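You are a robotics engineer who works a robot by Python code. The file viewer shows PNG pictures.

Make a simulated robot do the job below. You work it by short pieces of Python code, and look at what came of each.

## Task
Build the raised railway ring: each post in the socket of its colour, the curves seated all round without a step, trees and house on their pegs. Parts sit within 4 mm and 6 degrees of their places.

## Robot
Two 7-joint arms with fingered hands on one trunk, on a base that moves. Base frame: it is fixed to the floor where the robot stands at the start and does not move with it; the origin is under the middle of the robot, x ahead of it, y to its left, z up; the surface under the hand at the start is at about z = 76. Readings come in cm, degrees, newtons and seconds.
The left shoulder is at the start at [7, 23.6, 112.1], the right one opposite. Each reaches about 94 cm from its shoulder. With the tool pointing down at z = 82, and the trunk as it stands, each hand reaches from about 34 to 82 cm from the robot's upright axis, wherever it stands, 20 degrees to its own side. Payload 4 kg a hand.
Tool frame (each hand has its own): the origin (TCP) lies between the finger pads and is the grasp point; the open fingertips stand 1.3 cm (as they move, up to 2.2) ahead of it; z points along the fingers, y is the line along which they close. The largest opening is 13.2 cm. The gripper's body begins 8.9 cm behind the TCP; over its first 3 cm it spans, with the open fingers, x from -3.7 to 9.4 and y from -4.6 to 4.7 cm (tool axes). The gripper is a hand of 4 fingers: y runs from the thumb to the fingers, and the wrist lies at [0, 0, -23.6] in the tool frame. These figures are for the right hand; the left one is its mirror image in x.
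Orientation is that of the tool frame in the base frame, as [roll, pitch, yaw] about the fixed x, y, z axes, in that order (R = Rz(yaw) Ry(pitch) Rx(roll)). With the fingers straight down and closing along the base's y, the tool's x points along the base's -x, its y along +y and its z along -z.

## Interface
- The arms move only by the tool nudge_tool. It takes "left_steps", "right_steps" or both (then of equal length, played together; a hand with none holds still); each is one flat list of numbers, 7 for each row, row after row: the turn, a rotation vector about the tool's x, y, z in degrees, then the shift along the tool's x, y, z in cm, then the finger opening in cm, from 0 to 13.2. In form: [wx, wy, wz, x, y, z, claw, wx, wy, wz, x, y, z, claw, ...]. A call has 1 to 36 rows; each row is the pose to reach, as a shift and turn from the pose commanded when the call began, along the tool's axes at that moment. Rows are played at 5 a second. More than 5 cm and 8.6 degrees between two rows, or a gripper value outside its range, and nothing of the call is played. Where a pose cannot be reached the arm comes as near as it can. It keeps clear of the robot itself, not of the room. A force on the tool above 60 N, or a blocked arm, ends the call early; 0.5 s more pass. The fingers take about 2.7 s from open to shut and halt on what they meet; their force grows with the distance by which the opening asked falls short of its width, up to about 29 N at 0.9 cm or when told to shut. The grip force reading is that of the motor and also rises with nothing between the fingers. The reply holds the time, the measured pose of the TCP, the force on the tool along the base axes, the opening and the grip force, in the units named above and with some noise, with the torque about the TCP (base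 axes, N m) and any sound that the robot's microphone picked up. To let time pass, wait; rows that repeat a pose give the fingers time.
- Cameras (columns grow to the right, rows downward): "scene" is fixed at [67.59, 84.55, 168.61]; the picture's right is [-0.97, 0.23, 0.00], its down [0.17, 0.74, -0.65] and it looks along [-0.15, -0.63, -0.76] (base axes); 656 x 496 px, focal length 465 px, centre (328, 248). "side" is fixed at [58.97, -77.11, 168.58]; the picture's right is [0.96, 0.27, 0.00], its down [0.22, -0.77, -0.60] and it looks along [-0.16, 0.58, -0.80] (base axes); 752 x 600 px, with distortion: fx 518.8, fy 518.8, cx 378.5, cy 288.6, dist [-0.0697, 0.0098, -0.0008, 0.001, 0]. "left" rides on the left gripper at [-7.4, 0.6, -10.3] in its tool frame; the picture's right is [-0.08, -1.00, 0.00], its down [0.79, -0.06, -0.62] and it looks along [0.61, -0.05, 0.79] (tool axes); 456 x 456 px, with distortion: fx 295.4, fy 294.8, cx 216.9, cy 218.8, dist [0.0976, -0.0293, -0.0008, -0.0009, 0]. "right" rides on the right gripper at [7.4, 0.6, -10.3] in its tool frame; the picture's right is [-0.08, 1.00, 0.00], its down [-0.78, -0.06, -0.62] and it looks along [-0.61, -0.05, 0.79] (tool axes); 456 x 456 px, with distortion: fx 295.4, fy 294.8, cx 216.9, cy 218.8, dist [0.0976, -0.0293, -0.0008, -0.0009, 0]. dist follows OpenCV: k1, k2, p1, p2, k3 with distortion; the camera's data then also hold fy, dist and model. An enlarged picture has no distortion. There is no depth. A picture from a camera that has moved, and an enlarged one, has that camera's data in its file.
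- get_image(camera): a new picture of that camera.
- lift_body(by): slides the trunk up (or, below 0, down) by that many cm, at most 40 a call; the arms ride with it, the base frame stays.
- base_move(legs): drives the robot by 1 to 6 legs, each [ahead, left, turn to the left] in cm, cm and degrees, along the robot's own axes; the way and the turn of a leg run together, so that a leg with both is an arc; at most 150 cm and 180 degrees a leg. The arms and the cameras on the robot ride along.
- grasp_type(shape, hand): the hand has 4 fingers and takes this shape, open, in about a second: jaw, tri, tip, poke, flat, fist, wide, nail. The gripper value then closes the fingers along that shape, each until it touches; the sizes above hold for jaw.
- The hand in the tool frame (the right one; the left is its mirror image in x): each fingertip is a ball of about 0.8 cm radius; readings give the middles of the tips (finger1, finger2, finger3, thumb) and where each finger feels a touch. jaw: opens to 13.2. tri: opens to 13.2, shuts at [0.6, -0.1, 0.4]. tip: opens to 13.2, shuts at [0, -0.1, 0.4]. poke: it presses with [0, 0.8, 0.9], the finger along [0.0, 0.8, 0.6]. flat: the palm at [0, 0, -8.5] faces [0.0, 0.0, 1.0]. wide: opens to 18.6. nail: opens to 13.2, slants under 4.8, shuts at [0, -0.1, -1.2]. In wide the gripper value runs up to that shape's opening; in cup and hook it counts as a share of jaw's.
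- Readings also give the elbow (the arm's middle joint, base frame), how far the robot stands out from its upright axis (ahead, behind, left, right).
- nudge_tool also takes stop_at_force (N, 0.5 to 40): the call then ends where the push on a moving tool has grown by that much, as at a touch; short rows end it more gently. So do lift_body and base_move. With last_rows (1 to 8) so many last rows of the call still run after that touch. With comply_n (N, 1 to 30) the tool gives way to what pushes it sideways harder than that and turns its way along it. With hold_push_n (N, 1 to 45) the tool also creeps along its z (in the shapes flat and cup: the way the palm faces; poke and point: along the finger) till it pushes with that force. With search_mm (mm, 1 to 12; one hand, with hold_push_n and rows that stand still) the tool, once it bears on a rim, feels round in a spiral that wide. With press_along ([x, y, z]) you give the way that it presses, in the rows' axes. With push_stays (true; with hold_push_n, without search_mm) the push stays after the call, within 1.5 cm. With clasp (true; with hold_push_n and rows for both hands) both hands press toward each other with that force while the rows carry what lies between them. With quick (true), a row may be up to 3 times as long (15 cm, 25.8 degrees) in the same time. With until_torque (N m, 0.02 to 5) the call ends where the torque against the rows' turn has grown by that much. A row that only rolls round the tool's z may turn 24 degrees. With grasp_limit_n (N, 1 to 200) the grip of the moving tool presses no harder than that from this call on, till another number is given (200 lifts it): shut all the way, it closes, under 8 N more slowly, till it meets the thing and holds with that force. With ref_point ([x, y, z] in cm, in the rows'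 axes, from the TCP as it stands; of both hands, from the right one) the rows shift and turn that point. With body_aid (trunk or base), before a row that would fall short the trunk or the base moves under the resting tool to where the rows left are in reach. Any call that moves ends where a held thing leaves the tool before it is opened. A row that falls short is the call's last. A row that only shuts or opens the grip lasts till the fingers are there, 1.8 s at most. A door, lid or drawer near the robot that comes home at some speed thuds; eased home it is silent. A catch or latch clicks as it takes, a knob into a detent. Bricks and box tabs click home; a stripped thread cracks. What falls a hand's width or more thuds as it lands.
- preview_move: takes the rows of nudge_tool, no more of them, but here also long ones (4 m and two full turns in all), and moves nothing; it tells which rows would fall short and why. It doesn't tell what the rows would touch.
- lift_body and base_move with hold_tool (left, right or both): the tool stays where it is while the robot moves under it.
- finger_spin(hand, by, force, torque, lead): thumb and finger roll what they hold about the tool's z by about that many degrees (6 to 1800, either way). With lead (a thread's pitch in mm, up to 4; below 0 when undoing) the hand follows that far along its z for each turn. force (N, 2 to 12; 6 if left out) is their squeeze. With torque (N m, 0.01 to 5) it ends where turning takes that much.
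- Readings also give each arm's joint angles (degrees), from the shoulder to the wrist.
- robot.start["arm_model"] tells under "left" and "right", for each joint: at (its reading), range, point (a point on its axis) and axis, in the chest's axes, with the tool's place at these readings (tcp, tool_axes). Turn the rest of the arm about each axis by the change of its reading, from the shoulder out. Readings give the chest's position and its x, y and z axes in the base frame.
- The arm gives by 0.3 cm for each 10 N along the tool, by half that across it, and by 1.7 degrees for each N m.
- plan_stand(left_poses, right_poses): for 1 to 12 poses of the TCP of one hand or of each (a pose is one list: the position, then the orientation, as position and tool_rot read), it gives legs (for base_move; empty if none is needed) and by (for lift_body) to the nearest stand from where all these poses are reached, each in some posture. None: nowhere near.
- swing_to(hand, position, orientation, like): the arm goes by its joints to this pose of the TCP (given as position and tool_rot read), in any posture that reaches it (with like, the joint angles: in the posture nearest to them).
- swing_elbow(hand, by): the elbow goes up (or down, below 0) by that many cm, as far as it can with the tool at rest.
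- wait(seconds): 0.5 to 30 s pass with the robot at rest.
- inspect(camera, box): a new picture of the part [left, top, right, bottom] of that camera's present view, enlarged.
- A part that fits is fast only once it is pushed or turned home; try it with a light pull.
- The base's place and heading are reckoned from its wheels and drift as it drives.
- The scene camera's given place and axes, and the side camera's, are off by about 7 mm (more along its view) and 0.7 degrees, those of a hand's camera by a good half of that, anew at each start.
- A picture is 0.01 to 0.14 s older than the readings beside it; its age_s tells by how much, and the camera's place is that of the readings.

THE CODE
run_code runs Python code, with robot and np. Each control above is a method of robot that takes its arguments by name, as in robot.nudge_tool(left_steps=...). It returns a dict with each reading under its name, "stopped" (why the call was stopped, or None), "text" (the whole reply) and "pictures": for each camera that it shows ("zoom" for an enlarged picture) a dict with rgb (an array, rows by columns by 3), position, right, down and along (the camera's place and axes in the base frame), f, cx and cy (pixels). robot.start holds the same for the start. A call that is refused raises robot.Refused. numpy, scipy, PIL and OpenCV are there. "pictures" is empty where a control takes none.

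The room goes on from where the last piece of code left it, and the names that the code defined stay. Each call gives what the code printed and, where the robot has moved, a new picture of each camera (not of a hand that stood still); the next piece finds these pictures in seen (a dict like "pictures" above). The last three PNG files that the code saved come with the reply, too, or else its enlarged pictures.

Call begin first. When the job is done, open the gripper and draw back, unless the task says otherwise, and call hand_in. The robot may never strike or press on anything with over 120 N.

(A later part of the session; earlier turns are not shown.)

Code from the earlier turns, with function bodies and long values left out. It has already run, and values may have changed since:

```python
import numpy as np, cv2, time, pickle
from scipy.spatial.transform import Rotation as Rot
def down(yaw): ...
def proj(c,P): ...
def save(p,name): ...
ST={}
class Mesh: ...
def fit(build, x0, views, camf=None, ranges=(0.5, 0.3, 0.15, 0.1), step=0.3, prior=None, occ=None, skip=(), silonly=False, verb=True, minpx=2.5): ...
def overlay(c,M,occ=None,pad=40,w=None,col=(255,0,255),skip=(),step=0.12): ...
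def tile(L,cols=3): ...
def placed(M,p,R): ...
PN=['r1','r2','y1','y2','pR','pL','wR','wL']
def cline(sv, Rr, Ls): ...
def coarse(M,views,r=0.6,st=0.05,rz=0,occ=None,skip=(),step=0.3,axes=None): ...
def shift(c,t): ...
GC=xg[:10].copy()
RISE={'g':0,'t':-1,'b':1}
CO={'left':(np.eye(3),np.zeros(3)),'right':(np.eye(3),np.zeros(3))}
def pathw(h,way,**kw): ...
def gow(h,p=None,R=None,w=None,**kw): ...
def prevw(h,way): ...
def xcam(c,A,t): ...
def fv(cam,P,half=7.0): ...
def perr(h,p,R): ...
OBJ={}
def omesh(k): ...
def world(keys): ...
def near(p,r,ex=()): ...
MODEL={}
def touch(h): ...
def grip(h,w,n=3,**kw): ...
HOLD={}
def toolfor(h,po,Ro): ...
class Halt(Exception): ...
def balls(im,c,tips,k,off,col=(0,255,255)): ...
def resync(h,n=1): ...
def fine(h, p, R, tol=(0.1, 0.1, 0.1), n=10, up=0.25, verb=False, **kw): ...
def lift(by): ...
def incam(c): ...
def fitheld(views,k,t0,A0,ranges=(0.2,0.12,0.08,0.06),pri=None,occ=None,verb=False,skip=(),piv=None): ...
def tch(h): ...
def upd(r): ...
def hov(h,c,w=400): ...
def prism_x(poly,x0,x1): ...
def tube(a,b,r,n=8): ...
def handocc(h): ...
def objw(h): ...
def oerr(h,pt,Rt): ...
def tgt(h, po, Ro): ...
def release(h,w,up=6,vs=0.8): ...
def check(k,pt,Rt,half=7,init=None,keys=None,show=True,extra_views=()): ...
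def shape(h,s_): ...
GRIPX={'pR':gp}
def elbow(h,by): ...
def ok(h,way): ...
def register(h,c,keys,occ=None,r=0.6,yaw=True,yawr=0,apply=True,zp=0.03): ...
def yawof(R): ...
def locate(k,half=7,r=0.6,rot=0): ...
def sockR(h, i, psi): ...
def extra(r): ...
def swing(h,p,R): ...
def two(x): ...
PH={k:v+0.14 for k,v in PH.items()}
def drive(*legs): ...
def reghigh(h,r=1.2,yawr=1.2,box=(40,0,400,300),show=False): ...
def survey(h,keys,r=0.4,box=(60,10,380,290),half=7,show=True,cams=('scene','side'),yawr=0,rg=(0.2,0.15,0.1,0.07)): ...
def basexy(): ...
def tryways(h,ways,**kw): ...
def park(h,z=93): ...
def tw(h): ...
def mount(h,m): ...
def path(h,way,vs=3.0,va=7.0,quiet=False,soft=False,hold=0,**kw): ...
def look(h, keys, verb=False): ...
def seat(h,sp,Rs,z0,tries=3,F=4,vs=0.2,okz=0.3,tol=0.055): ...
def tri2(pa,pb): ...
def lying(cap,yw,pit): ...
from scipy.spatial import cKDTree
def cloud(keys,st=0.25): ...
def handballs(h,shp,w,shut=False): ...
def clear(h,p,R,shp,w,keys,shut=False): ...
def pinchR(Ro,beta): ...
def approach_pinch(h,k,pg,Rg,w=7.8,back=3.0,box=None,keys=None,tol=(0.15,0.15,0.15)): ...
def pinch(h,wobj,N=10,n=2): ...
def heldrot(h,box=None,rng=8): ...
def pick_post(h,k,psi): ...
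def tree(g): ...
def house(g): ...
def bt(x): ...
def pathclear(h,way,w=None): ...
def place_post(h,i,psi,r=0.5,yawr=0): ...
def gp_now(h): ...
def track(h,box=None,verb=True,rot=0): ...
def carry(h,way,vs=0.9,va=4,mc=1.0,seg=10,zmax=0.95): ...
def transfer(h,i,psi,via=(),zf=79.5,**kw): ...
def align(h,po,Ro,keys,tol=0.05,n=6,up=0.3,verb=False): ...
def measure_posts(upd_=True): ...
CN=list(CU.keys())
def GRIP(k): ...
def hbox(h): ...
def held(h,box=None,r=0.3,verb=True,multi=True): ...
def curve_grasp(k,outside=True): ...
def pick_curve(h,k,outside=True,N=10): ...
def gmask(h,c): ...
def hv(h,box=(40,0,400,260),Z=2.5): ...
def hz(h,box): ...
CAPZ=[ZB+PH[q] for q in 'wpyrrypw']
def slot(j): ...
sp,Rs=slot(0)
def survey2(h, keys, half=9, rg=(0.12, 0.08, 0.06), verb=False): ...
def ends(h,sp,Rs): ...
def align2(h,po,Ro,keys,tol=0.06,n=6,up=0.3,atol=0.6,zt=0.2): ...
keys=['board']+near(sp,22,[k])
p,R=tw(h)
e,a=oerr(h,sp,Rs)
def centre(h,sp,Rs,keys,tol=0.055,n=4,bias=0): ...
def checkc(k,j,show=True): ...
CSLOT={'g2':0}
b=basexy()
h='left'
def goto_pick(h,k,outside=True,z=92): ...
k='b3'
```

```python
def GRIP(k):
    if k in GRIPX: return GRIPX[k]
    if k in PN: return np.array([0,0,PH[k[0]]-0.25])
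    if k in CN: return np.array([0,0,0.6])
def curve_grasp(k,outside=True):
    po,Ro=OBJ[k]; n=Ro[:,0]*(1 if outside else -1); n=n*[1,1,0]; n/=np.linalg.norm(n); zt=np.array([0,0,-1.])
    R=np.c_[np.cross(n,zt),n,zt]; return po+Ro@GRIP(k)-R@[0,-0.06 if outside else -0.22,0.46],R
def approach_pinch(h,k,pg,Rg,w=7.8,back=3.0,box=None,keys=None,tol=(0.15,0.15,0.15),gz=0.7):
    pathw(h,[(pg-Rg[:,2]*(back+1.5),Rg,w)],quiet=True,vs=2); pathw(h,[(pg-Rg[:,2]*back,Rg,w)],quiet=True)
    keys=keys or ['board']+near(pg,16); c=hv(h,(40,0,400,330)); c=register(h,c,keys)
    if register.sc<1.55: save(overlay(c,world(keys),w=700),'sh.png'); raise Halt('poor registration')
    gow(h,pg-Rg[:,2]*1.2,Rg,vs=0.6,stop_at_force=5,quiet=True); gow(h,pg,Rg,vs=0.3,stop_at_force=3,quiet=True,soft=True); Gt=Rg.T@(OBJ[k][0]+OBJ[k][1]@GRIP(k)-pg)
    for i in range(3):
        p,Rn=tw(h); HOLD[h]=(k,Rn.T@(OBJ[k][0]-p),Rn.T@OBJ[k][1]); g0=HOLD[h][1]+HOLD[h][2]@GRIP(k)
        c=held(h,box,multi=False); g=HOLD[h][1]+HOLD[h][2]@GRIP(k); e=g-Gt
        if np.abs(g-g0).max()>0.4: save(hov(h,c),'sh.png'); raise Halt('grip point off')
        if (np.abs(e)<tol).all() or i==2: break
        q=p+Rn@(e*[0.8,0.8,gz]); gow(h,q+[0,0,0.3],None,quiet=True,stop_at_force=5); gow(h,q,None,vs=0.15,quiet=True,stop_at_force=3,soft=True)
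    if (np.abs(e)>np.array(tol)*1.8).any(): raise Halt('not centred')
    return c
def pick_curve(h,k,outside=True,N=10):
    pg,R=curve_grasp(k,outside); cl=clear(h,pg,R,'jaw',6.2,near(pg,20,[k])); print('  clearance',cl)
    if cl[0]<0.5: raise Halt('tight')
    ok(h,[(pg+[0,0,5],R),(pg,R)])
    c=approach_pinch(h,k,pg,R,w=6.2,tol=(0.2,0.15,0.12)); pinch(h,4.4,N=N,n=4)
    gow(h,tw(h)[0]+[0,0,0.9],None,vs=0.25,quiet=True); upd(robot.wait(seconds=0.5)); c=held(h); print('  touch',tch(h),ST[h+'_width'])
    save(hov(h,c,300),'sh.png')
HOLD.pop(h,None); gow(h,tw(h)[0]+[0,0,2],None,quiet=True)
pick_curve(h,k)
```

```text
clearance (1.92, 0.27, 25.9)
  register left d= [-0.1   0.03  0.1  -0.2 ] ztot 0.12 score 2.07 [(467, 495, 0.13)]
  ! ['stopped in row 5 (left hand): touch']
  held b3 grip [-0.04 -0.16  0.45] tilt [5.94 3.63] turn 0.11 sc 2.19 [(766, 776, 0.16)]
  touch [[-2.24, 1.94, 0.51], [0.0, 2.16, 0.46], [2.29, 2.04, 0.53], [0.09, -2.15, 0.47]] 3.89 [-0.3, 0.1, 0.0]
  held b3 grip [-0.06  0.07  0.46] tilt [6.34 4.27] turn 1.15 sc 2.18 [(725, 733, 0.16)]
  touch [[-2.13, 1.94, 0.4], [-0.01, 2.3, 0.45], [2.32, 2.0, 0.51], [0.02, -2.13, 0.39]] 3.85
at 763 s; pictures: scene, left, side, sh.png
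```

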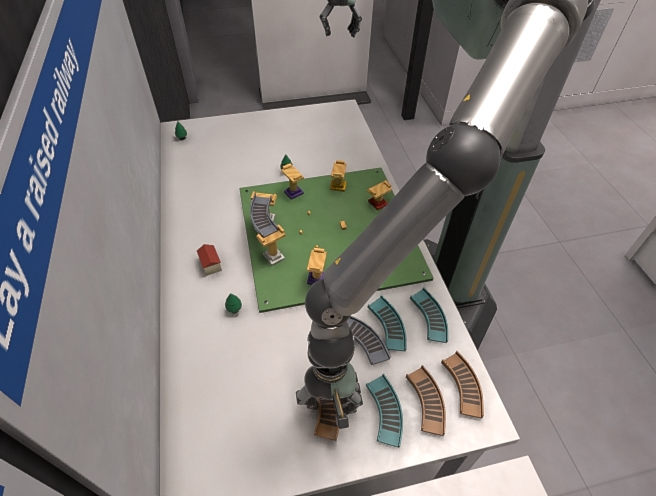

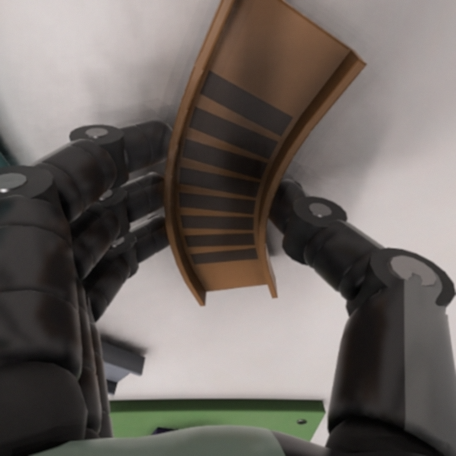

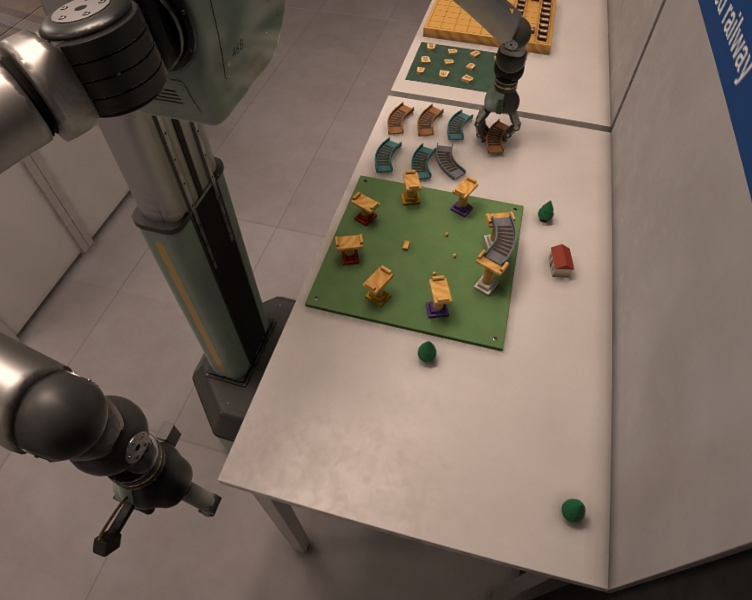

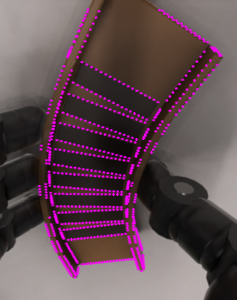

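```python
def GRIP(k):
    if k in GRIPX: return GRIPX[k]
    if k in PN: return np.array([0,0,PH[k[0]]-0.25])
    if k in CN: return np.array([0,0,0.66])
def transfer_curve(h,j,via,zmax=0.8):
    k=HOLD[h][0]; sp,Rs=slot(j); assert round(CAPZ[j%8]-CAPZ[j-1])==RISE[k[0]]
    p,R=tw(h); pt,Rt=toolfor(h,sp+[0,0,3.0],Rs)
    way=[(p+[0,0,2.8],R)]+[(np.r_[v[:3]],down(v[3])) for v in via]
    way+=[(np.r_[pt[:2],max(pt[2],way[-1][0][2])],Rt),(pt,Rt)]
    ok(h,way+[toolfor(h,sp,Rs)]); carry(h,way,zmax=zmax,vs=1.0,va=4.5,seg=12)
def place_curve(h,j,bias=0.0,tries=3):
    k=HOLD[h][0]; sp,Rs=slot(j); keys=['board']+near(sp,22,[k])
    survey(h,keys,box=(40,0,400,330),half=9,show=False)
    if register.sc<1.6: raise Halt('poor registration')
    for t in range(tries):
        align2(h,sp+Rs[:,1]*bias+[0,0,1.6],Rs,keys)
        p,R=tw(h); e,a=oerr(h,sp,Rs); gow(h,p-[0,0,e[2]+0.3],None,vs=0.15,stop_at_force=3,soft=True,quiet=True)
        survey2(h,keys); E=ends(h,sp,Rs); print('  down',E.ravel(),oerr(h,sp,Rs)[1],ST[h+'_force'])
        if E[:,2].max()<0.22: break
        save(tile(survey2.ims(400)),'sh.png')
        gow(h,tw(h)[0]+[0,0,1.8-E[:,2].min()],None,vs=0.3,quiet=True); held(h); survey2(h,keys)
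    else: raise Halt('not seated')
    centre(h,sp,Rs,keys,bias=bias); E=ends(h,sp,Rs)
    if E[:,2].max()>0.22: save(tile(survey2.ims(400)),'sh.png'); raise Halt('not seated after centring')
    release(h,6.2,up=max(8,93-sp[2])); CSLOT[k]=j
transfer_curve(h,7,[(58,34,81.5,100),(57,30,90,110),(52,4,90,190)])
place_curve(h,7)
pathw(h,[([48,20,94],down(130),None),([42,45,93],down(90),None)],quiet=True); checkc(k,7)
```

```text
path clearance (hand, load, wall) [2.6, 1.6, 26.0]
  t=765.9 b3 grip [-0.05  0.04  0.39] tilt [6.3  4.03] g 9.5 w 3.9 sc 2.22 (729, 740, 0.14)
  t=769.2 b3 grip [-0.06  0.01  0.41] tilt [4.91 3.77] g 10.0 w 3.82 sc 2.07 (707, 732, 0.17)
  t=773.2 b3 grip [-0.06  0.01  0.42] tilt [5.14 2.93] g 9.8 w 3.75 sc 2.19 (707, 732, 0.17)
  t=777.3 b3 grip [-0.06  0.    0.42] tilt [5.13 2.92] g 10.6 w 3.75 sc 2.16 (721, 732, 0.16)
  t=780.7 b3 grip [-0.06  0.    0.4 ] tilt [6.13 3.39] g 9.4 w 3.8 sc 2.07 (720, 733, 0.17)
  t=783.9 b3 grip [-0.07  0.01  0.38] tilt [6.33 3.45] g 10.5 w 3.8 sc 2.19 (714, 731, 0.17)
  t=784.9 b3 grip [-0.07  0.02  0.38] tilt [6.29 3.56] g 10.0 w 3.8 sc 2.19 (719, 733, 0.16)
left p=[ 60.44 -10.15  89.01] rot=[175.5  -6.4  46.9] F=[ 0.1 -0.9 -0.1] M=[ 0.05  0.   -0.02] w=3.80 g=10.0 q=[  73    6 -100   74  -72  -21  114]
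  register left d= [ 0.11 -0.02 -0.19  0.21] ztot -0.07 score 2.03 [(535, 576, 0.18)]
  survey b3 change [-0.01  0.01  0.03 -1.27 -1.17 -0.41] [(725, 735, 0.16), (577, 597, 0.16), (331, 334, 0.18)] grip point [-0.07  0.01  0.35]
  align 0 [ 0.19 -0.    0.08] [ 1.06 -0.15  0.12] [(1182, 1257, 0.29), (1292, 1308, 0.2), (888, 973, 0.2)]
  align 1 [ 0.02  0.   -0.  ] [-0.08  0.02  0.04] [(1225, 1254, 0.19), (1294, 1308, 0.19), (964, 965, 0.18)]
  ! ['stopped in row 13 (left hand): touch']
  down [-0.06  0.02  0.06 -0.04  0.06  0.04] [-0.09  0.13  0.09] [0.1, 1.0, -0.1]
  placed b3 slot 7 ends (radial,along,z) [[-0.05, 0.04, 0.05], [-0.03, 0.07, 0.06]] rot [ 0.05 -0.24  0.07] [(703, 703, 0.14), (750, 763, 0.15)]
at 802 s; pictures: scene, left, side, sh.png
```

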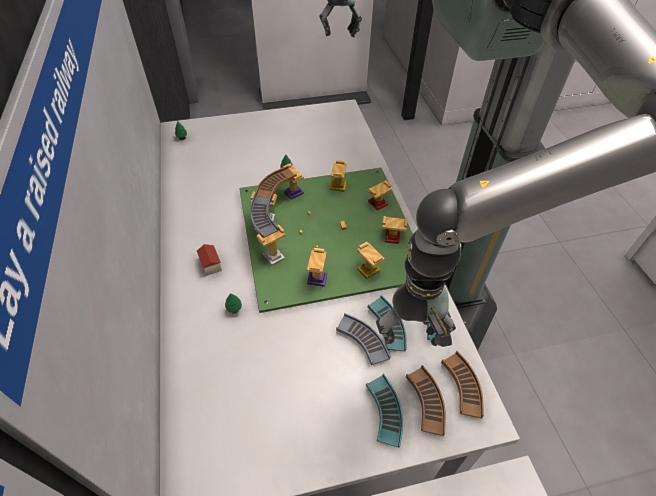

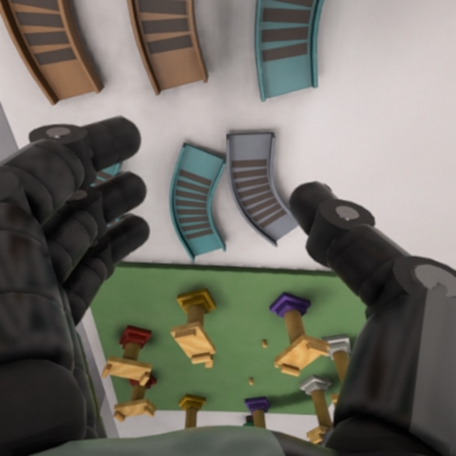

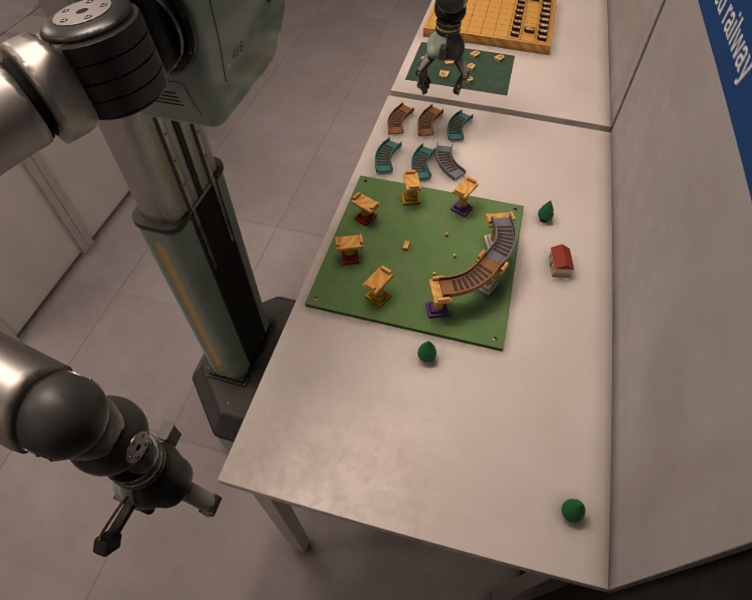

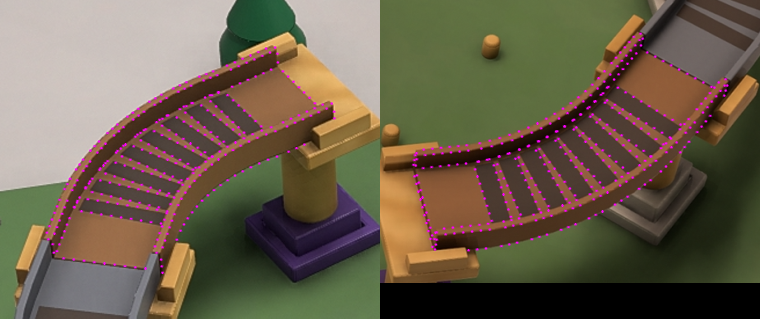

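```python
k='b2'; goto_pick(h,k); pick_curve(h,k)
transfer_curve(h,6,[(46,34,81.8,90),(47.5,29,88.5,90),(47,2,88.5,160)])
place_curve(h,6)
pathw(h,[([44,18,94],down(120),None),([34,48,93],down(90),None)],quiet=True); checkc(k,6)
```

```text
path clearance [7.4, 99.0, 42.1]
  clearance (-0.53, 0.34, 46.6)
Traceback (most recent call last):
  File "code84", line 2, in <module>
    k='b2'; goto_pick(h,k); pick_curve(h,k)
                            ~~~~~~~~~~^^^^^
  File "code82", line 24, in pick_curve
    if cl[0]<0.5: raise Halt('tight')
                  ^^^^^^^^^^^^^^^^^^^
Halt: tight
at 805 s; pictures: scene, left, side
```

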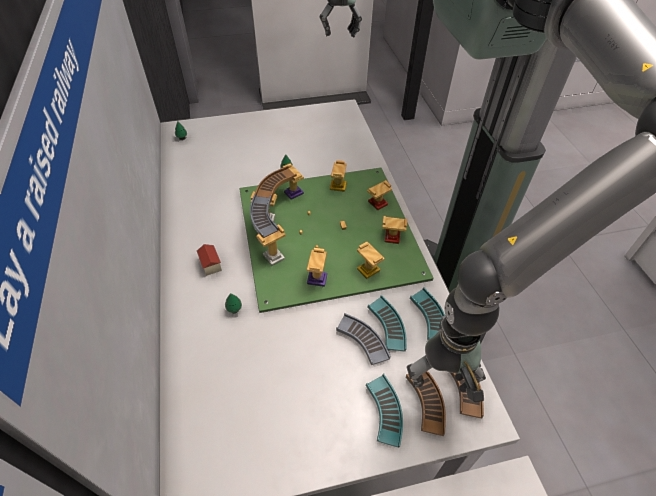

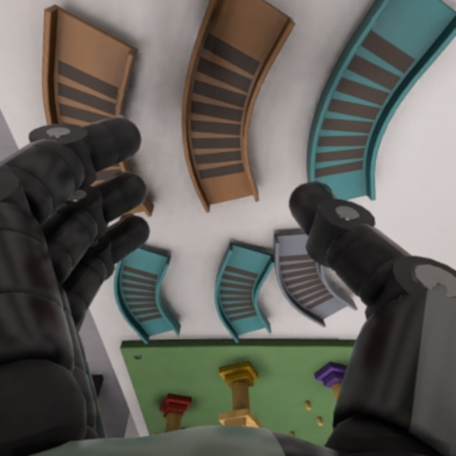

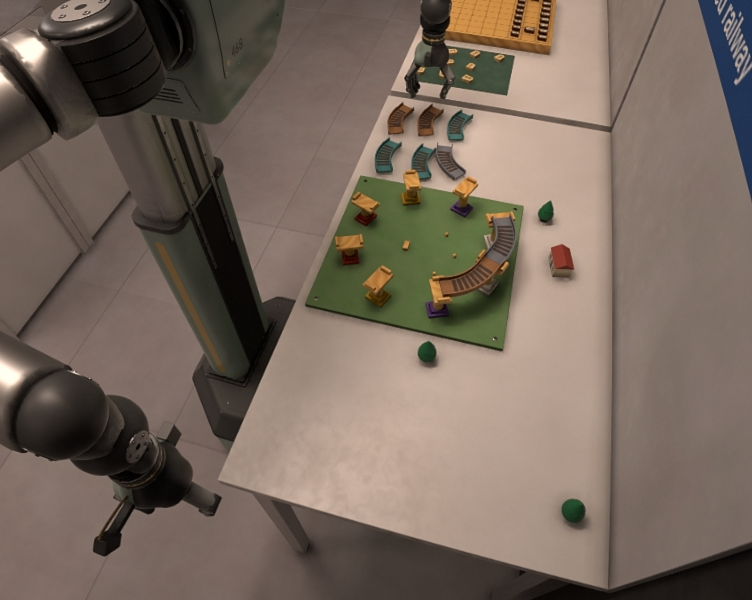

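```python
def clear2(h,k,w,gone=(),outside=True,dx=0):
    pg,R=curve_grasp(k,outside); pg=pg+R[:,0]*dx; S=handballs(h,'jaw',w); C=S[:,:3]@R.T+pg; keys=[q for q in near(pg,20,[k]) if q not in gone]
    d=cKDTree(cloud(keys)).query(C)[0]-S[:,3]; return [round(float(d[S[:,1]>1].min()),2),round(float(d[S[:,1]<-1].min()),2)]
for q in('t3','b2','b1','g1','t1','t2'): print(q,[(w,clear2(h,q,w)) for w in(5.2,5.6,6.2)])
c=hz(h,(0,60,456,456)); im=(255*(c['rgb']/255.)**0.6).astype(np.uint8); ct=incam(c)
for s_ in handballs(h,'jaw',6.2)[:60]:
    z=(s_[:3]-ct['position'])@ct['along']
    if z>3 and s_[2]>-4.5: q=proj(ct,s_[:3])[0]; cv2.circle(im,(int(q[0]),int(q[1])),int(s_[3]*c['f']/z),(0,255,255),1)
save(im,'sh.png')
```

```text
t3 [(5.2, [0.3, 8.86]), (5.6, [0.18, 9.05]), (6.2, [0.03, 9.33])]
b2 [(5.2, [-0.29, 0.71]), (5.6, [-0.42, 0.57]), (6.2, [-0.53, 0.39])]
b1 [(5.2, [7.95, 0.58]), (5.6, [8.05, 0.46]), (6.2, [8.21, 0.28])]
g1 [(5.2, [-0.89, 5.94]), (5.6, [-0.83, 6.08]), (6.2, [-0.78, 6.3])]
t1 [(5.2, [1.48, -0.26]), (5.6, [1.31, -0.41]), (6.2, [1.06, -0.61])]
t2 [(5.2, [7.25, 1.77]), (5.6, [7.31, 1.6]), (6.2, [7.41, 1.34])]
at 805 s; pictures: scene, side, sh.png
```

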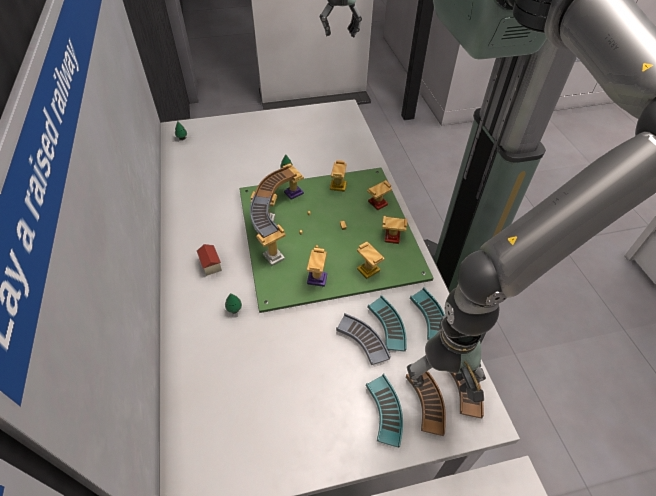

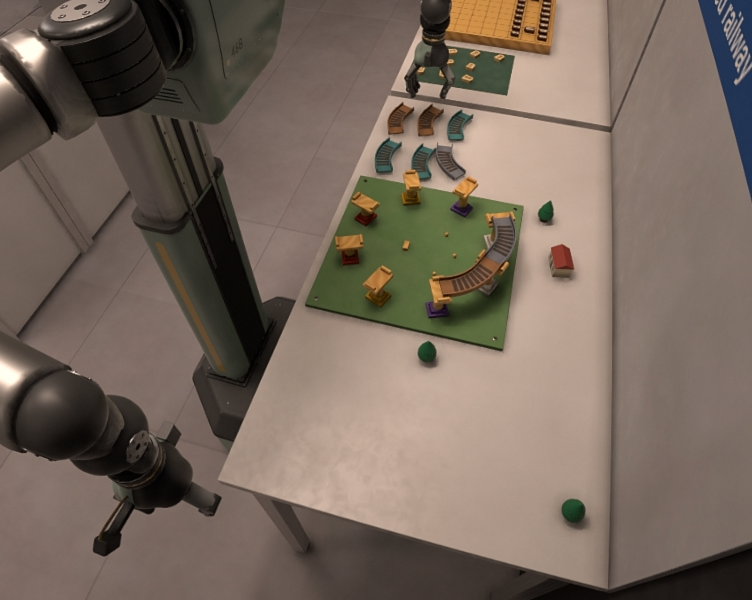

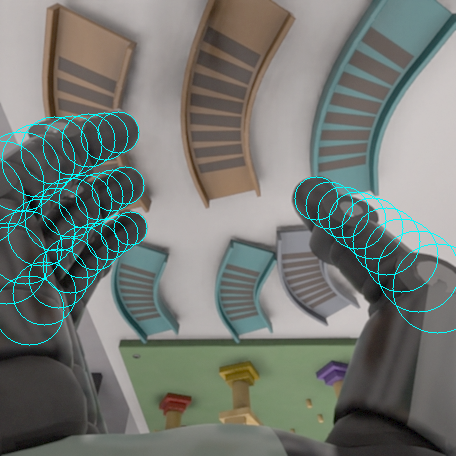

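```python
def setgrip(k,s_):
    q,u,sa_=cline(s_,GC[0],GC[1]); GRIPX[k]=q+[0,0,0.66+RISE[k[0]]*np.clip(s_/sa_,-1,1)/2]; GN[k]=u
GN={}
def curve_grasp(k,outside=True):
    po,Ro=OBJ[k]; n=Ro@GN.get(k,np.array([1.,0,0]))*(1 if outside else -1); n=n*[1,1,0]; n/=np.linalg.norm(n); zt=np.array([0,0,-1.])
    R=np.c_[np.cross(n,zt),n,zt]; return po+Ro@GRIP(k)-R@[0,-0.06 if outside else -0.22,0.46],R
def pick_curve(h,k,outside=True,N=10,w=5.6,mc=0.35):
    pg,R=curve_grasp(k,outside); cl=clear(h,pg,R,'jaw',w,near(pg,20,[k])); print('  clearance',cl)
    if cl[0]<mc: raise Halt('tight')
    ok(h,[(pg+[0,0,5],R),(pg,R)])
    c=approach_pinch(h,k,pg,R,w=w,tol=(0.2,0.15,0.12)); pinch(h,4.4,N=N,n=4)
    gow(h,tw(h)[0]+[0,0,0.9],None,vs=0.25,quiet=True); upd(robot.wait(seconds=0.5)); c=held(h); print('  touch',tch(h),ST[h+'_width'])
    save(hov(h,c,300),'sh.png')
for q,out in(('t1',True),('g1',True),('g1',False)):
    o=[]
    for s_ in(0,1,1.5,2,2.5): setgrip(q,s_); o.append((s_,clear2(h,q,5.6,gone=('t2',),outside=out)))
    GRIPX.pop(q); GN.pop(q); print(q,out,o)
k='b1'; goto_pick(h,k,z=88); pick_curve(h,k)
transfer_curve(h,6,[(44,34,81.8,90),(47.5,29,88.5,90),(47,2,88.5,160)])
place_curve(h,6)
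pathw(h,[([44,18,94],down(120),None),([36,48,93],down(90),None)],quiet=True); checkc(k,6)
```

```text
t1 True [(0, [7.01, -0.41]), (1, [7.42, -0.25]), (1.5, [7.35, -0.2]), (2, [6.67, -0.15]), (2.5, [5.99, -0.09])]
g1 True [(0, [-0.83, 6.08]), (1, [-0.78, 6.57]), (1.5, [-0.52, 6.83]), (2, [-0.4, 7.1]), (2.5, [-0.25, 7.37])]
g1 False [(0, [4.91, -0.4]), (1, [5.09, -0.1]), (1.5, [5.23, 0.06]), (2, [5.4, 0.18]), (2.5, [5.6, 0.2])]
  path clearance [7.6, 99.0, 46.6]
  clearance (0.46, 0.34, 55.5)
  register left d= [ 0.11  0.09 -0.01 -0.22] ztot 0.10 score 2.10 [(667, 722, 0.14)]
  held b1 grip [-0.06 -0.06  0.5 ] tilt [5.86 3.45] turn -0.14 sc 2.23 [(768, 776, 0.13)]
  touch [[-2.11, 2.07, 0.46], [-0.13, 2.26, 0.54], [2.23, 2.03, 0.5], [0.12, -2.08, 0.4]] 3.8 [-0.3, 0.1, -0.2]
  held b1 grip [-0.05  0.07  0.48] tilt [5.86 4.  ] turn 0.32 sc 2.23 [(725, 731, 0.14)]
  touch [[-2.2, 1.93, 0.53], [-0.15, 2.23, 0.47], [2.16, 2.01, 0.47], [0.0, -2.19, 0.4]] 3.79
  path clearance (hand, load, wall) [2.3, 1.7, 36.8]
  t=820.7 b1 grip [-0.05  0.07  0.48] tilt [5.87 4.14] g 9.9 w 3.79 sc 2.19 (722, 732, 0.13)
  t=824.0 b1 grip [-0.05  0.07  0.48] tilt [5.8  4.03] g 10.1 w 3.79 sc 2.23 (721, 732, 0.14)
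  t=827.4 b1 grip [-0.04 -0.02  0.48] tilt [5.73 2.82] g 10.4 w 3.77 sc 2.16 (720, 727, 0.16)
  t=831.4 b1 grip [-0.06  0.02  0.46] tilt [5.87 2.6 ] g 10.1 w 3.84 sc 2.15 (705, 732, 0.19)
  t=834.8 b1 grip [-0.06  0.01  0.45] tilt [5.86 2.66] g 9.6 w 3.84 sc 2.18 (719, 733, 0.17)
  t=838.0 b1 grip [-0.06  0.02  0.45] tilt [6.03 3.38] g 9.9 w 3.84 sc 2.14 (724, 738, 0.18)
  t=841.2 b1 grip [-0.06  0.09  0.48] tilt [6.02 4.5 ] g 9.6 w 3.73 sc 2.05 (693, 715, 0.19)
left p=[ 48.26 -15.64  88.23] rot=[175.8  -5.8   0.9] F=[-0.3 -0.2  0.4] M=[-0.01  0.01  0.03] w=3.73 g=9.6 q=[  69    5 -103   92  -71  -27   86]
  register left d= [ 0.17 -0.12  0.    0.14] ztot 0.11 score 2.01 [(502, 548, 0.16)]
  survey b1 change [-0.02  0.01  0.02 -1.4  -0.09 -0.31] [(719, 741, 0.16), (568, 570, 0.2), (247, 249, 0.21)] grip point [-0.08  0.08  0.45]
  align 0 [-0.04 -0.01 -0.1 ] [-0.08  0.06  0.09] [(1186, 1210, 0.2), (1742, 1757, 0.24), (1208, 1216, 0.19)]
  ! ['stopped in row 13 (left hand): touch']
  down [-0.05 -0.12  0.05 -0.11 -0.05  0.05] [ 0.04  0.26 -0.03] [-0.8, 0.0, 1.3]
  ! ['stopped in row 5 (left hand): touch']
  centre [-0.07 -0.1   0.05 -0.12 -0.02  0.05]
  ! ['stopped in row 5 (left hand): touch']
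  centre [-0.08 -0.09  0.04 -0.11 -0.01  0.05]
  placed b1 slot 6 ends (radial,along,z) [[-0.1, -0.09, 0.04], [-0.12, 0.0, 0.04]] rot [-0.01 -0.07 -0.09] [(717, 717, 0.19), (717, 719, 0.15)]
at 863 s; pictures: scene, left, side, sh.png
```

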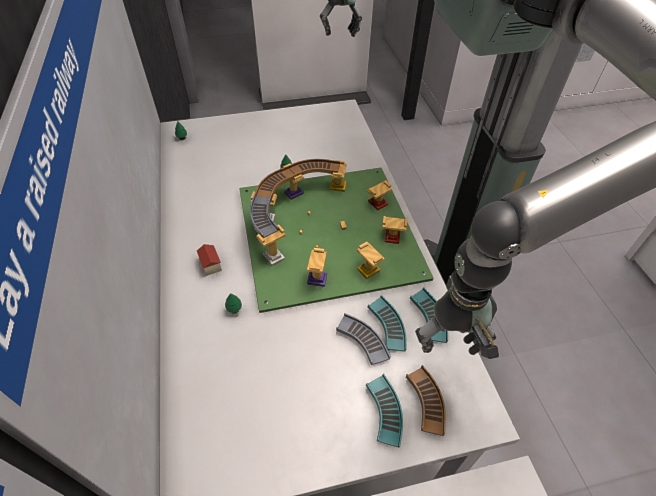

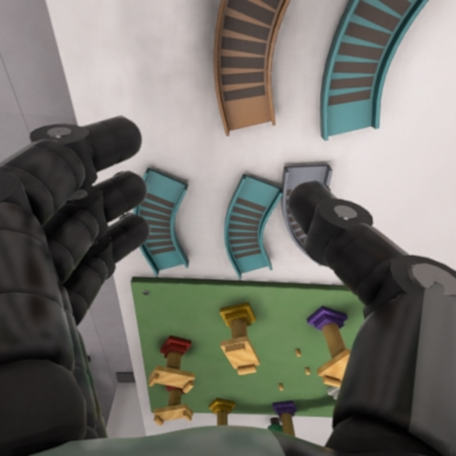

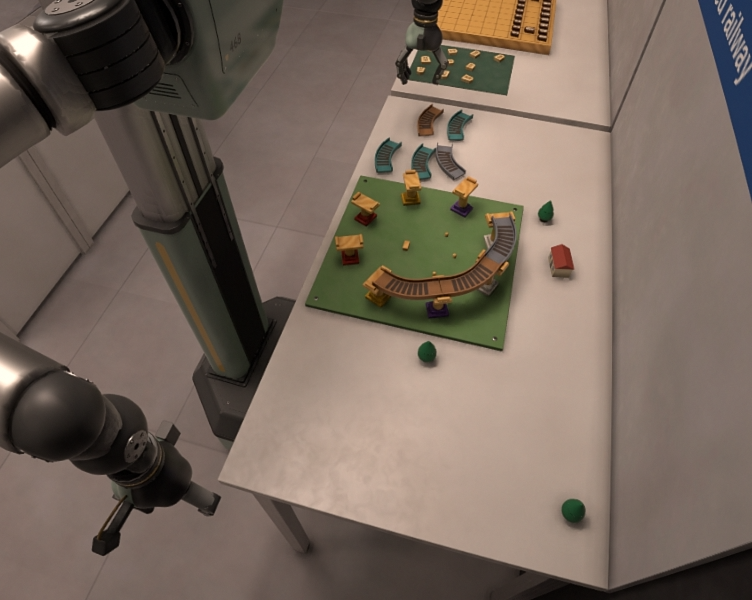

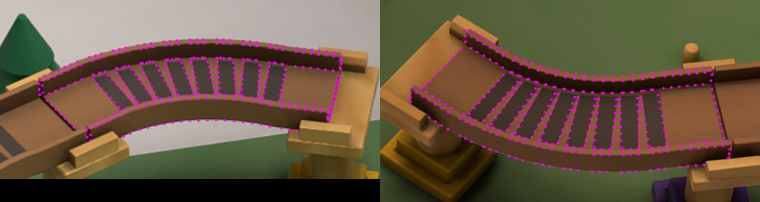

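```python
k='b2'; goto_pick(h,k,z=88); pick_curve(h,k)
transfer_curve(h,5,[(44,44,81.8,90),(46,34,82,90),(47.5,29,88.5,90),(44,2,88.5,125)])
place_curve(h,5,bias=-0.03)
pathw(h,[([44,18,94],down(110),None),([33,40,93],down(90),None)],quiet=True); checkc(k,5)
```

```text
path clearance [7.6, 99.0, 46.6]
  clearance (0.57, 0.34, 46.9)
  register left d= [ 0.13  0.09 -0.04 -0.03] ztot -0.03 score 2.13 [(654, 700, 0.15)]
  held b2 grip [-0.03 -0.08  0.63] tilt [6.11 3.17] turn -0.07 sc 2.27 [(771, 776, 0.14)]
  held b2 grip [ 0.01 -0.01  0.47] tilt [6.11 3.12] turn -0.06 sc 2.27 [(771, 777, 0.14)]
  touch [[-2.2, 2.06, 0.54], [-0.04, 2.24, 0.5], [2.21, 1.95, 0.54], [-0.02, -2.24, 0.4]] 3.81 [-0.6, -0.1, -0.5]
  held b2 grip [0.   0.07 0.41] tilt [6.36 3.43] turn 0.27 sc 2.26 [(724, 729, 0.14)]
  touch [[-2.19, 2.01, 0.5], [0.02, 2.17, 0.49], [2.18, 2.01, 0.48], [0.02, -2.21, 0.41]] 3.8
  path clearance (hand, load, wall) [2.3, 1.7, 37.9]
  t=880.5 b2 grip [-0.01  0.07  0.4 ] tilt [6.39 3.48] g 9.8 w 3.8 sc 2.23 (720, 728, 0.14)
  t=883.7 b2 grip [-0.    0.07  0.41] tilt [6.33 3.41] g 9.8 w 3.8 sc 2.23 (718, 728, 0.15)
  t=887.1 b2 grip [-0.    0.06  0.41] tilt [5.73 3.66] g 9.9 w 3.78 sc 2.14 (711, 719, 0.14)
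  t=890.6 b2 grip [-0.02  0.07  0.38] tilt [5.92 3.34] g 9.7 w 3.78 sc 2.18 (704, 718, 0.16)
  t=894.1 b2 grip [-0.02  0.08  0.38] tilt [5.95 3.74] g 10.6 w 3.78 sc 2.14 (719, 725, 0.18)
  t=897.9 b2 grip [-0.09  0.03  0.77] tilt [3.8  3.39] g 10.1 w 3.79 sc 1.93 (709, 733, 0.18)
  t=900.2 b2 grip [-0.09  0.03  0.77] tilt [3.88 3.4 ] g 10.1 w 3.79 sc 2.15 (718, 734, 0.17)
left p=[ 35.8  -10.42  87.16] rot=[176.6  -6.4 -43.8] F=[0.5 0.7 0.2] M=[-0.02  0.02  0.03] w=3.79 g=10.1 q=[  66   13 -110  115  -69  -35   55]
  register left d= [ 0.1  -0.04 -0.03 -0.04] ztot -0.05 score 2.00 [(519, 558, 0.15)]
  survey b2 change [ 0.01  0.01  0.01 -1.31  1.18 -0.44] [(716, 740, 0.14), (519, 522, 0.21), (537, 537, 0.18)] grip point [-0.09  0.02  0.76]
  align 0 [0.04 0.07 0.04] [ 0.08 -0.16  0.01] [(1140, 1161, 0.21), (1443, 1443, 0.2), (1125, 1131, 0.17)]
  align 1 [-0.05 -0.01  0.06] [ 0.09 -0.04  0.05] [(1146, 1164, 0.22), (1443, 1443, 0.2), (1124, 1130, 0.18)]
  ! ['stopped in row 14 (left hand): touch']
  down [-0.01 -0.04  0.05 -0.03 -0.02  0.04] [-0.06  0.23 -0.04] [0.7, 0.8, 2.5]
  placed b2 slot 5 ends (radial,along,z) [[0.03, -0.02, 0.06], [0.03, -0.04, 0.04]] rot [-0.07  0.02 -0.1 ] [(721, 721, 0.2), (739, 739, 0.11)]
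at 918 s; pictures: scene, left, side, sh.png
```

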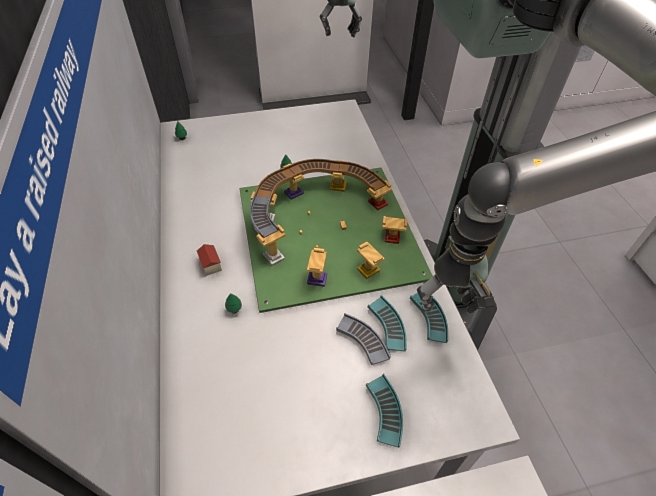

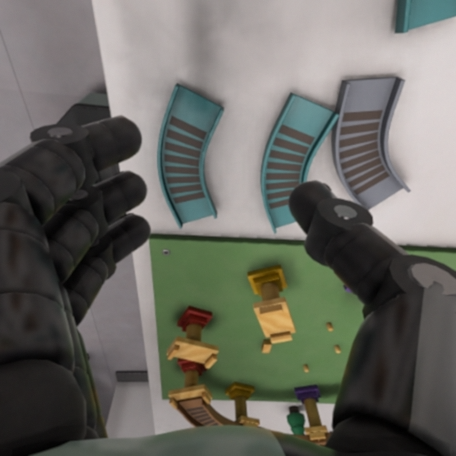

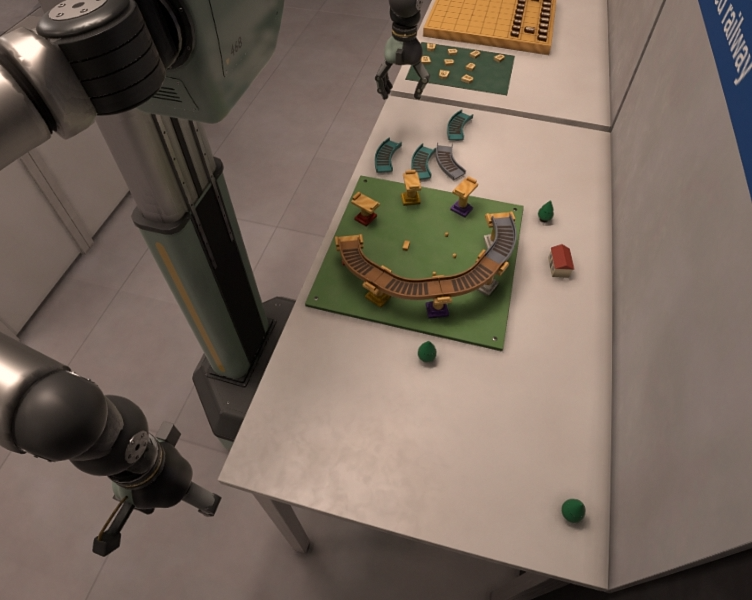

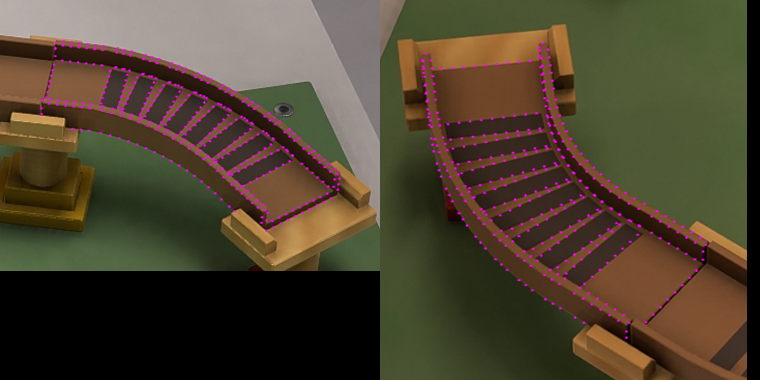

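```python
drive([-4,0,0])
k='t2'; goto_pick(h,k,z=88); c=reghigh(h); pick_curve(h,k,N=14,w=6.0)
transfer_curve(h,3,[(30.5,31,87,80)])
place_curve(h,3)
pathw(h,[([40,40,93],down(80),None),([44,52,92],down(86),None)],quiet=True); checkc(k,3)
```

```text
base [3.04, -8.88, -0.3] []
  path clearance [7.6, 99.0, 54.3]
  register left d= [-0.06 -0.   -0.01  0.02] ztot 0.08 score 2.16 [(1232, 1256, 0.2)]
  clearance (1.42, 0.33, 54.4)
  register left d= [-0.02 -0.12 -0.05  0.06] ztot 0.03 score 2.12 [(785, 847, 0.12)]
  held t2 grip [ 0.11 -0.22  0.58] tilt [-6.31  3.37] turn -0.12 sc 2.18 [(746, 762, 0.15)]
  held t2 grip [ 0.03 -0.05  0.46] tilt [-6.16  3.59] turn -0.19 sc 2.15 [(742, 764, 0.17)]
  touch [[-2.21, 1.95, 0.48], [-0.03, 2.14, 0.49], [2.2, 1.97, 0.51], [-0.03, -2.21, 0.34]] 3.76 [0.0, -0.2, 0.1]
  held t2 grip [0.03 0.1  0.41] tilt [-5.94  3.69] turn -0.38 sc 2.15 [(709, 720, 0.17)]
  touch [[-2.19, 2.04, 0.49], [-0.01, 2.2, 0.48], [2.21, 1.96, 0.57], [0.04, -2.28, 0.43]] 3.73
  path clearance (hand, load, wall) [2.8, 2.1, 50.2]
  t=936.2 t2 grip [0.04 0.09 0.43] tilt [-6.1   4.06] g 13.6 w 3.73 sc 2.21 (711, 720, 0.15)
  t=940.0 t2 grip [0.2  0.04 0.81] tilt [-4.28  3.25] g 14.0 w 3.72 sc 1.77 (699, 732, 0.22)
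Traceback (most recent call last):
  File "code88", line 4, in <module>
    transfer_curve(h,3,[(30.5,31,87,80)])
    ~~~~~~~~~~~~~~^^^^^^^^^^^^^^^^^^^^^^^
  File "code83", line 11, in transfer_curve
    ok(h,way+[toolfor(h,sp,Rs)]); carry(h,way,zmax=zmax,vs=1.0,va=4.5,seg=12)
                                  ~~~~~^^^^^^^^^^^^^^^^^^^^^^^^^^^^^^^^^^^^^^
  File "code72", line 19, in carry
    if gp_now(h)[2]>zmax: save(hov(h,c,300),'sh.png'); raise Halt('slipped in the fingers')
                                                       ^^^^^^^^^^^^^^^^^^^^^^^^^^^^^^^^^^^^
Halt: slipped in the fingers
at 940 s; pictures: scene, right, left, side, sh.png
```

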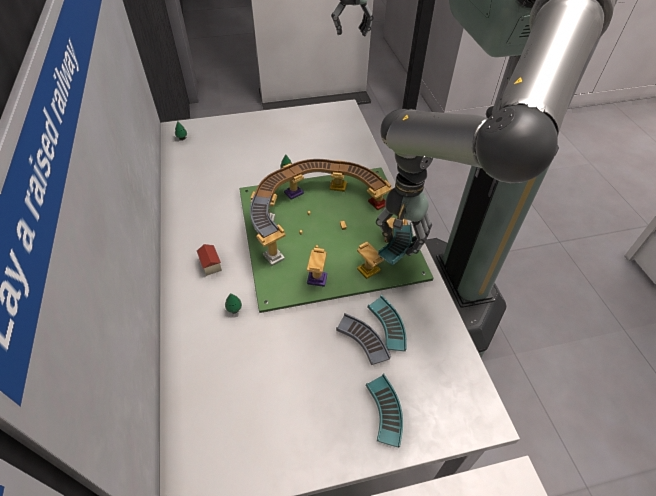

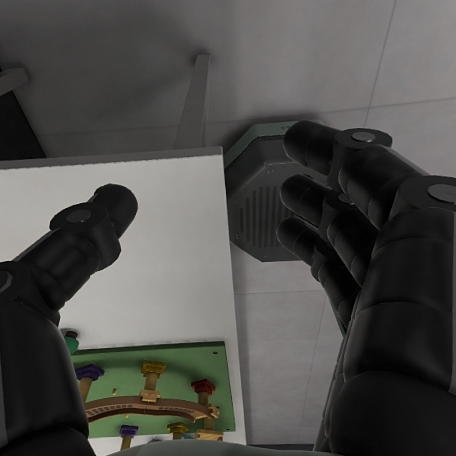

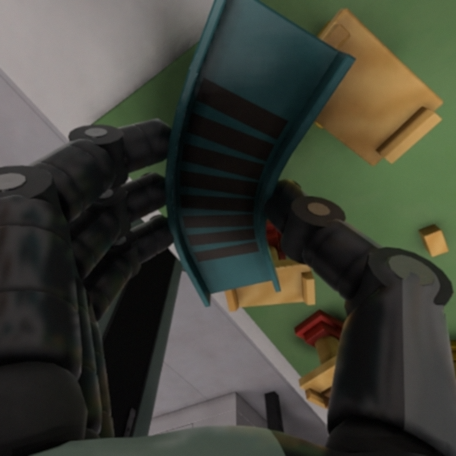

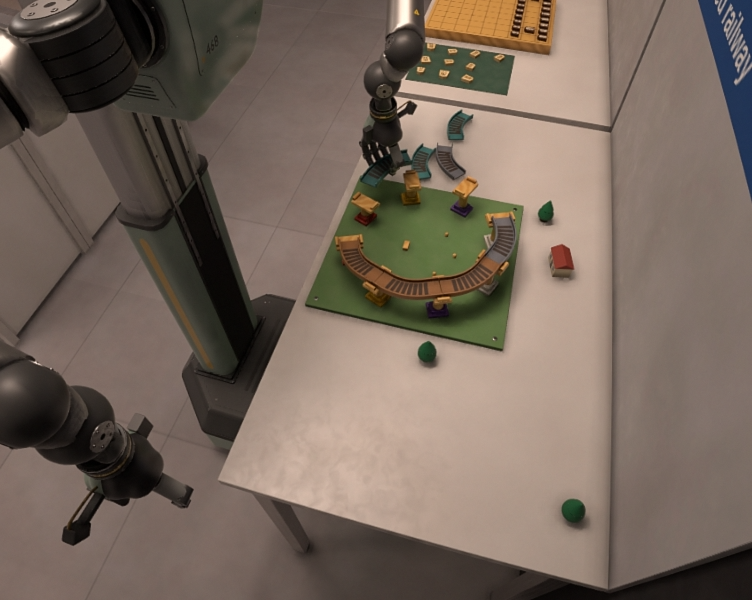

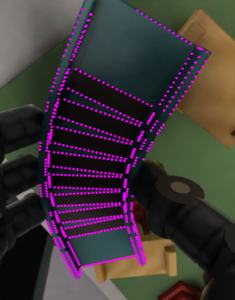

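```python
c=held(h); c=held(h); print(tch(h))
sp,Rs=slot(3); pt,Rt=toolfor(h,sp+[0,0,2.6],Rs)
carry(h,[(np.r_[pt[:2],tw(h)[0][2]],Rt),(pt,Rt)],vs=0.5,va=2.5,zmax=1.0,seg=20)
place_curve(h,3)
pathw(h,[([40,40,93],down(80),None),([44,52,92],down(86),None)],quiet=True); checkc(k,3)
```

```text
held t2 grip [0.14 0.06 0.71] tilt [-3.73  2.94] turn -1.09 sc 2.08 [(700, 722, 0.17)]
  held t2 grip [0.14 0.06 0.71] tilt [-3.71  2.9 ] turn -1.09 sc 2.08 [(702, 721, 0.16)]
[[-2.26, 1.96, 0.52], [0.07, 2.18, 0.51], [2.21, 1.98, 0.53], [-0.13, -2.11, 0.43]]
  path clearance (hand, load, wall) [3.4, 1.7, 49.9]
  t=943.8 t2 grip [0.14 0.02 0.69] tilt [-4.27  3.13] g 14.1 w 3.75 sc 2.10 (708, 710, 0.15)
left p=[35.45 14.48 87.16] rot=[ 177.4    3.4 -135.8] F=[ 0.4  0.8 -1.1] M=[ 0.01  0.01 -0.02] w=3.75 g=14.1 q=[  72   48 -114  123  -68  -32  -63]
  register left d= [-0.12  0.13  0.05 -0.08] ztot 0.09 score 2.08 [(274, 285, 0.16)]
  survey t2 change [0.   0.02 0.01 1.33 0.71 0.06] [(698, 719, 0.17), (490, 495, 0.23), (540, 544, 0.23)] grip point [0.13 0.04 0.68]
  align 0 [ 0.03 -0.05  0.02] [-0.65 -0.27  0.37] [(824, 833, 0.18), (797, 798, 0.18), (1770, 1775, 0.18)]
  align 1 [ 0.05  0.03 -0.03] [-0.01 -0.04 -0.1 ] [(820, 835, 0.19), (786, 787, 0.18), (1776, 1779, 0.18)]
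  ! ['stopped in row 13 (left hand): touch']
  down [-0.08 -0.08  0.06 -0.11 -0.01  0.05] [-0.05  0.26 -0.02] [0.4, -0.7, 1.5]
  placed t2 slot 3 ends (radial,along,z) [[-0.04, -0.05, 0.05], [-0.11, 0.01, 0.08]] rot [ 0.11 -0.01  0.19] [(456, 456, 0.13), (728, 729, 0.15)]
at 960 s; pictures: scene, left, side, sh.png
```

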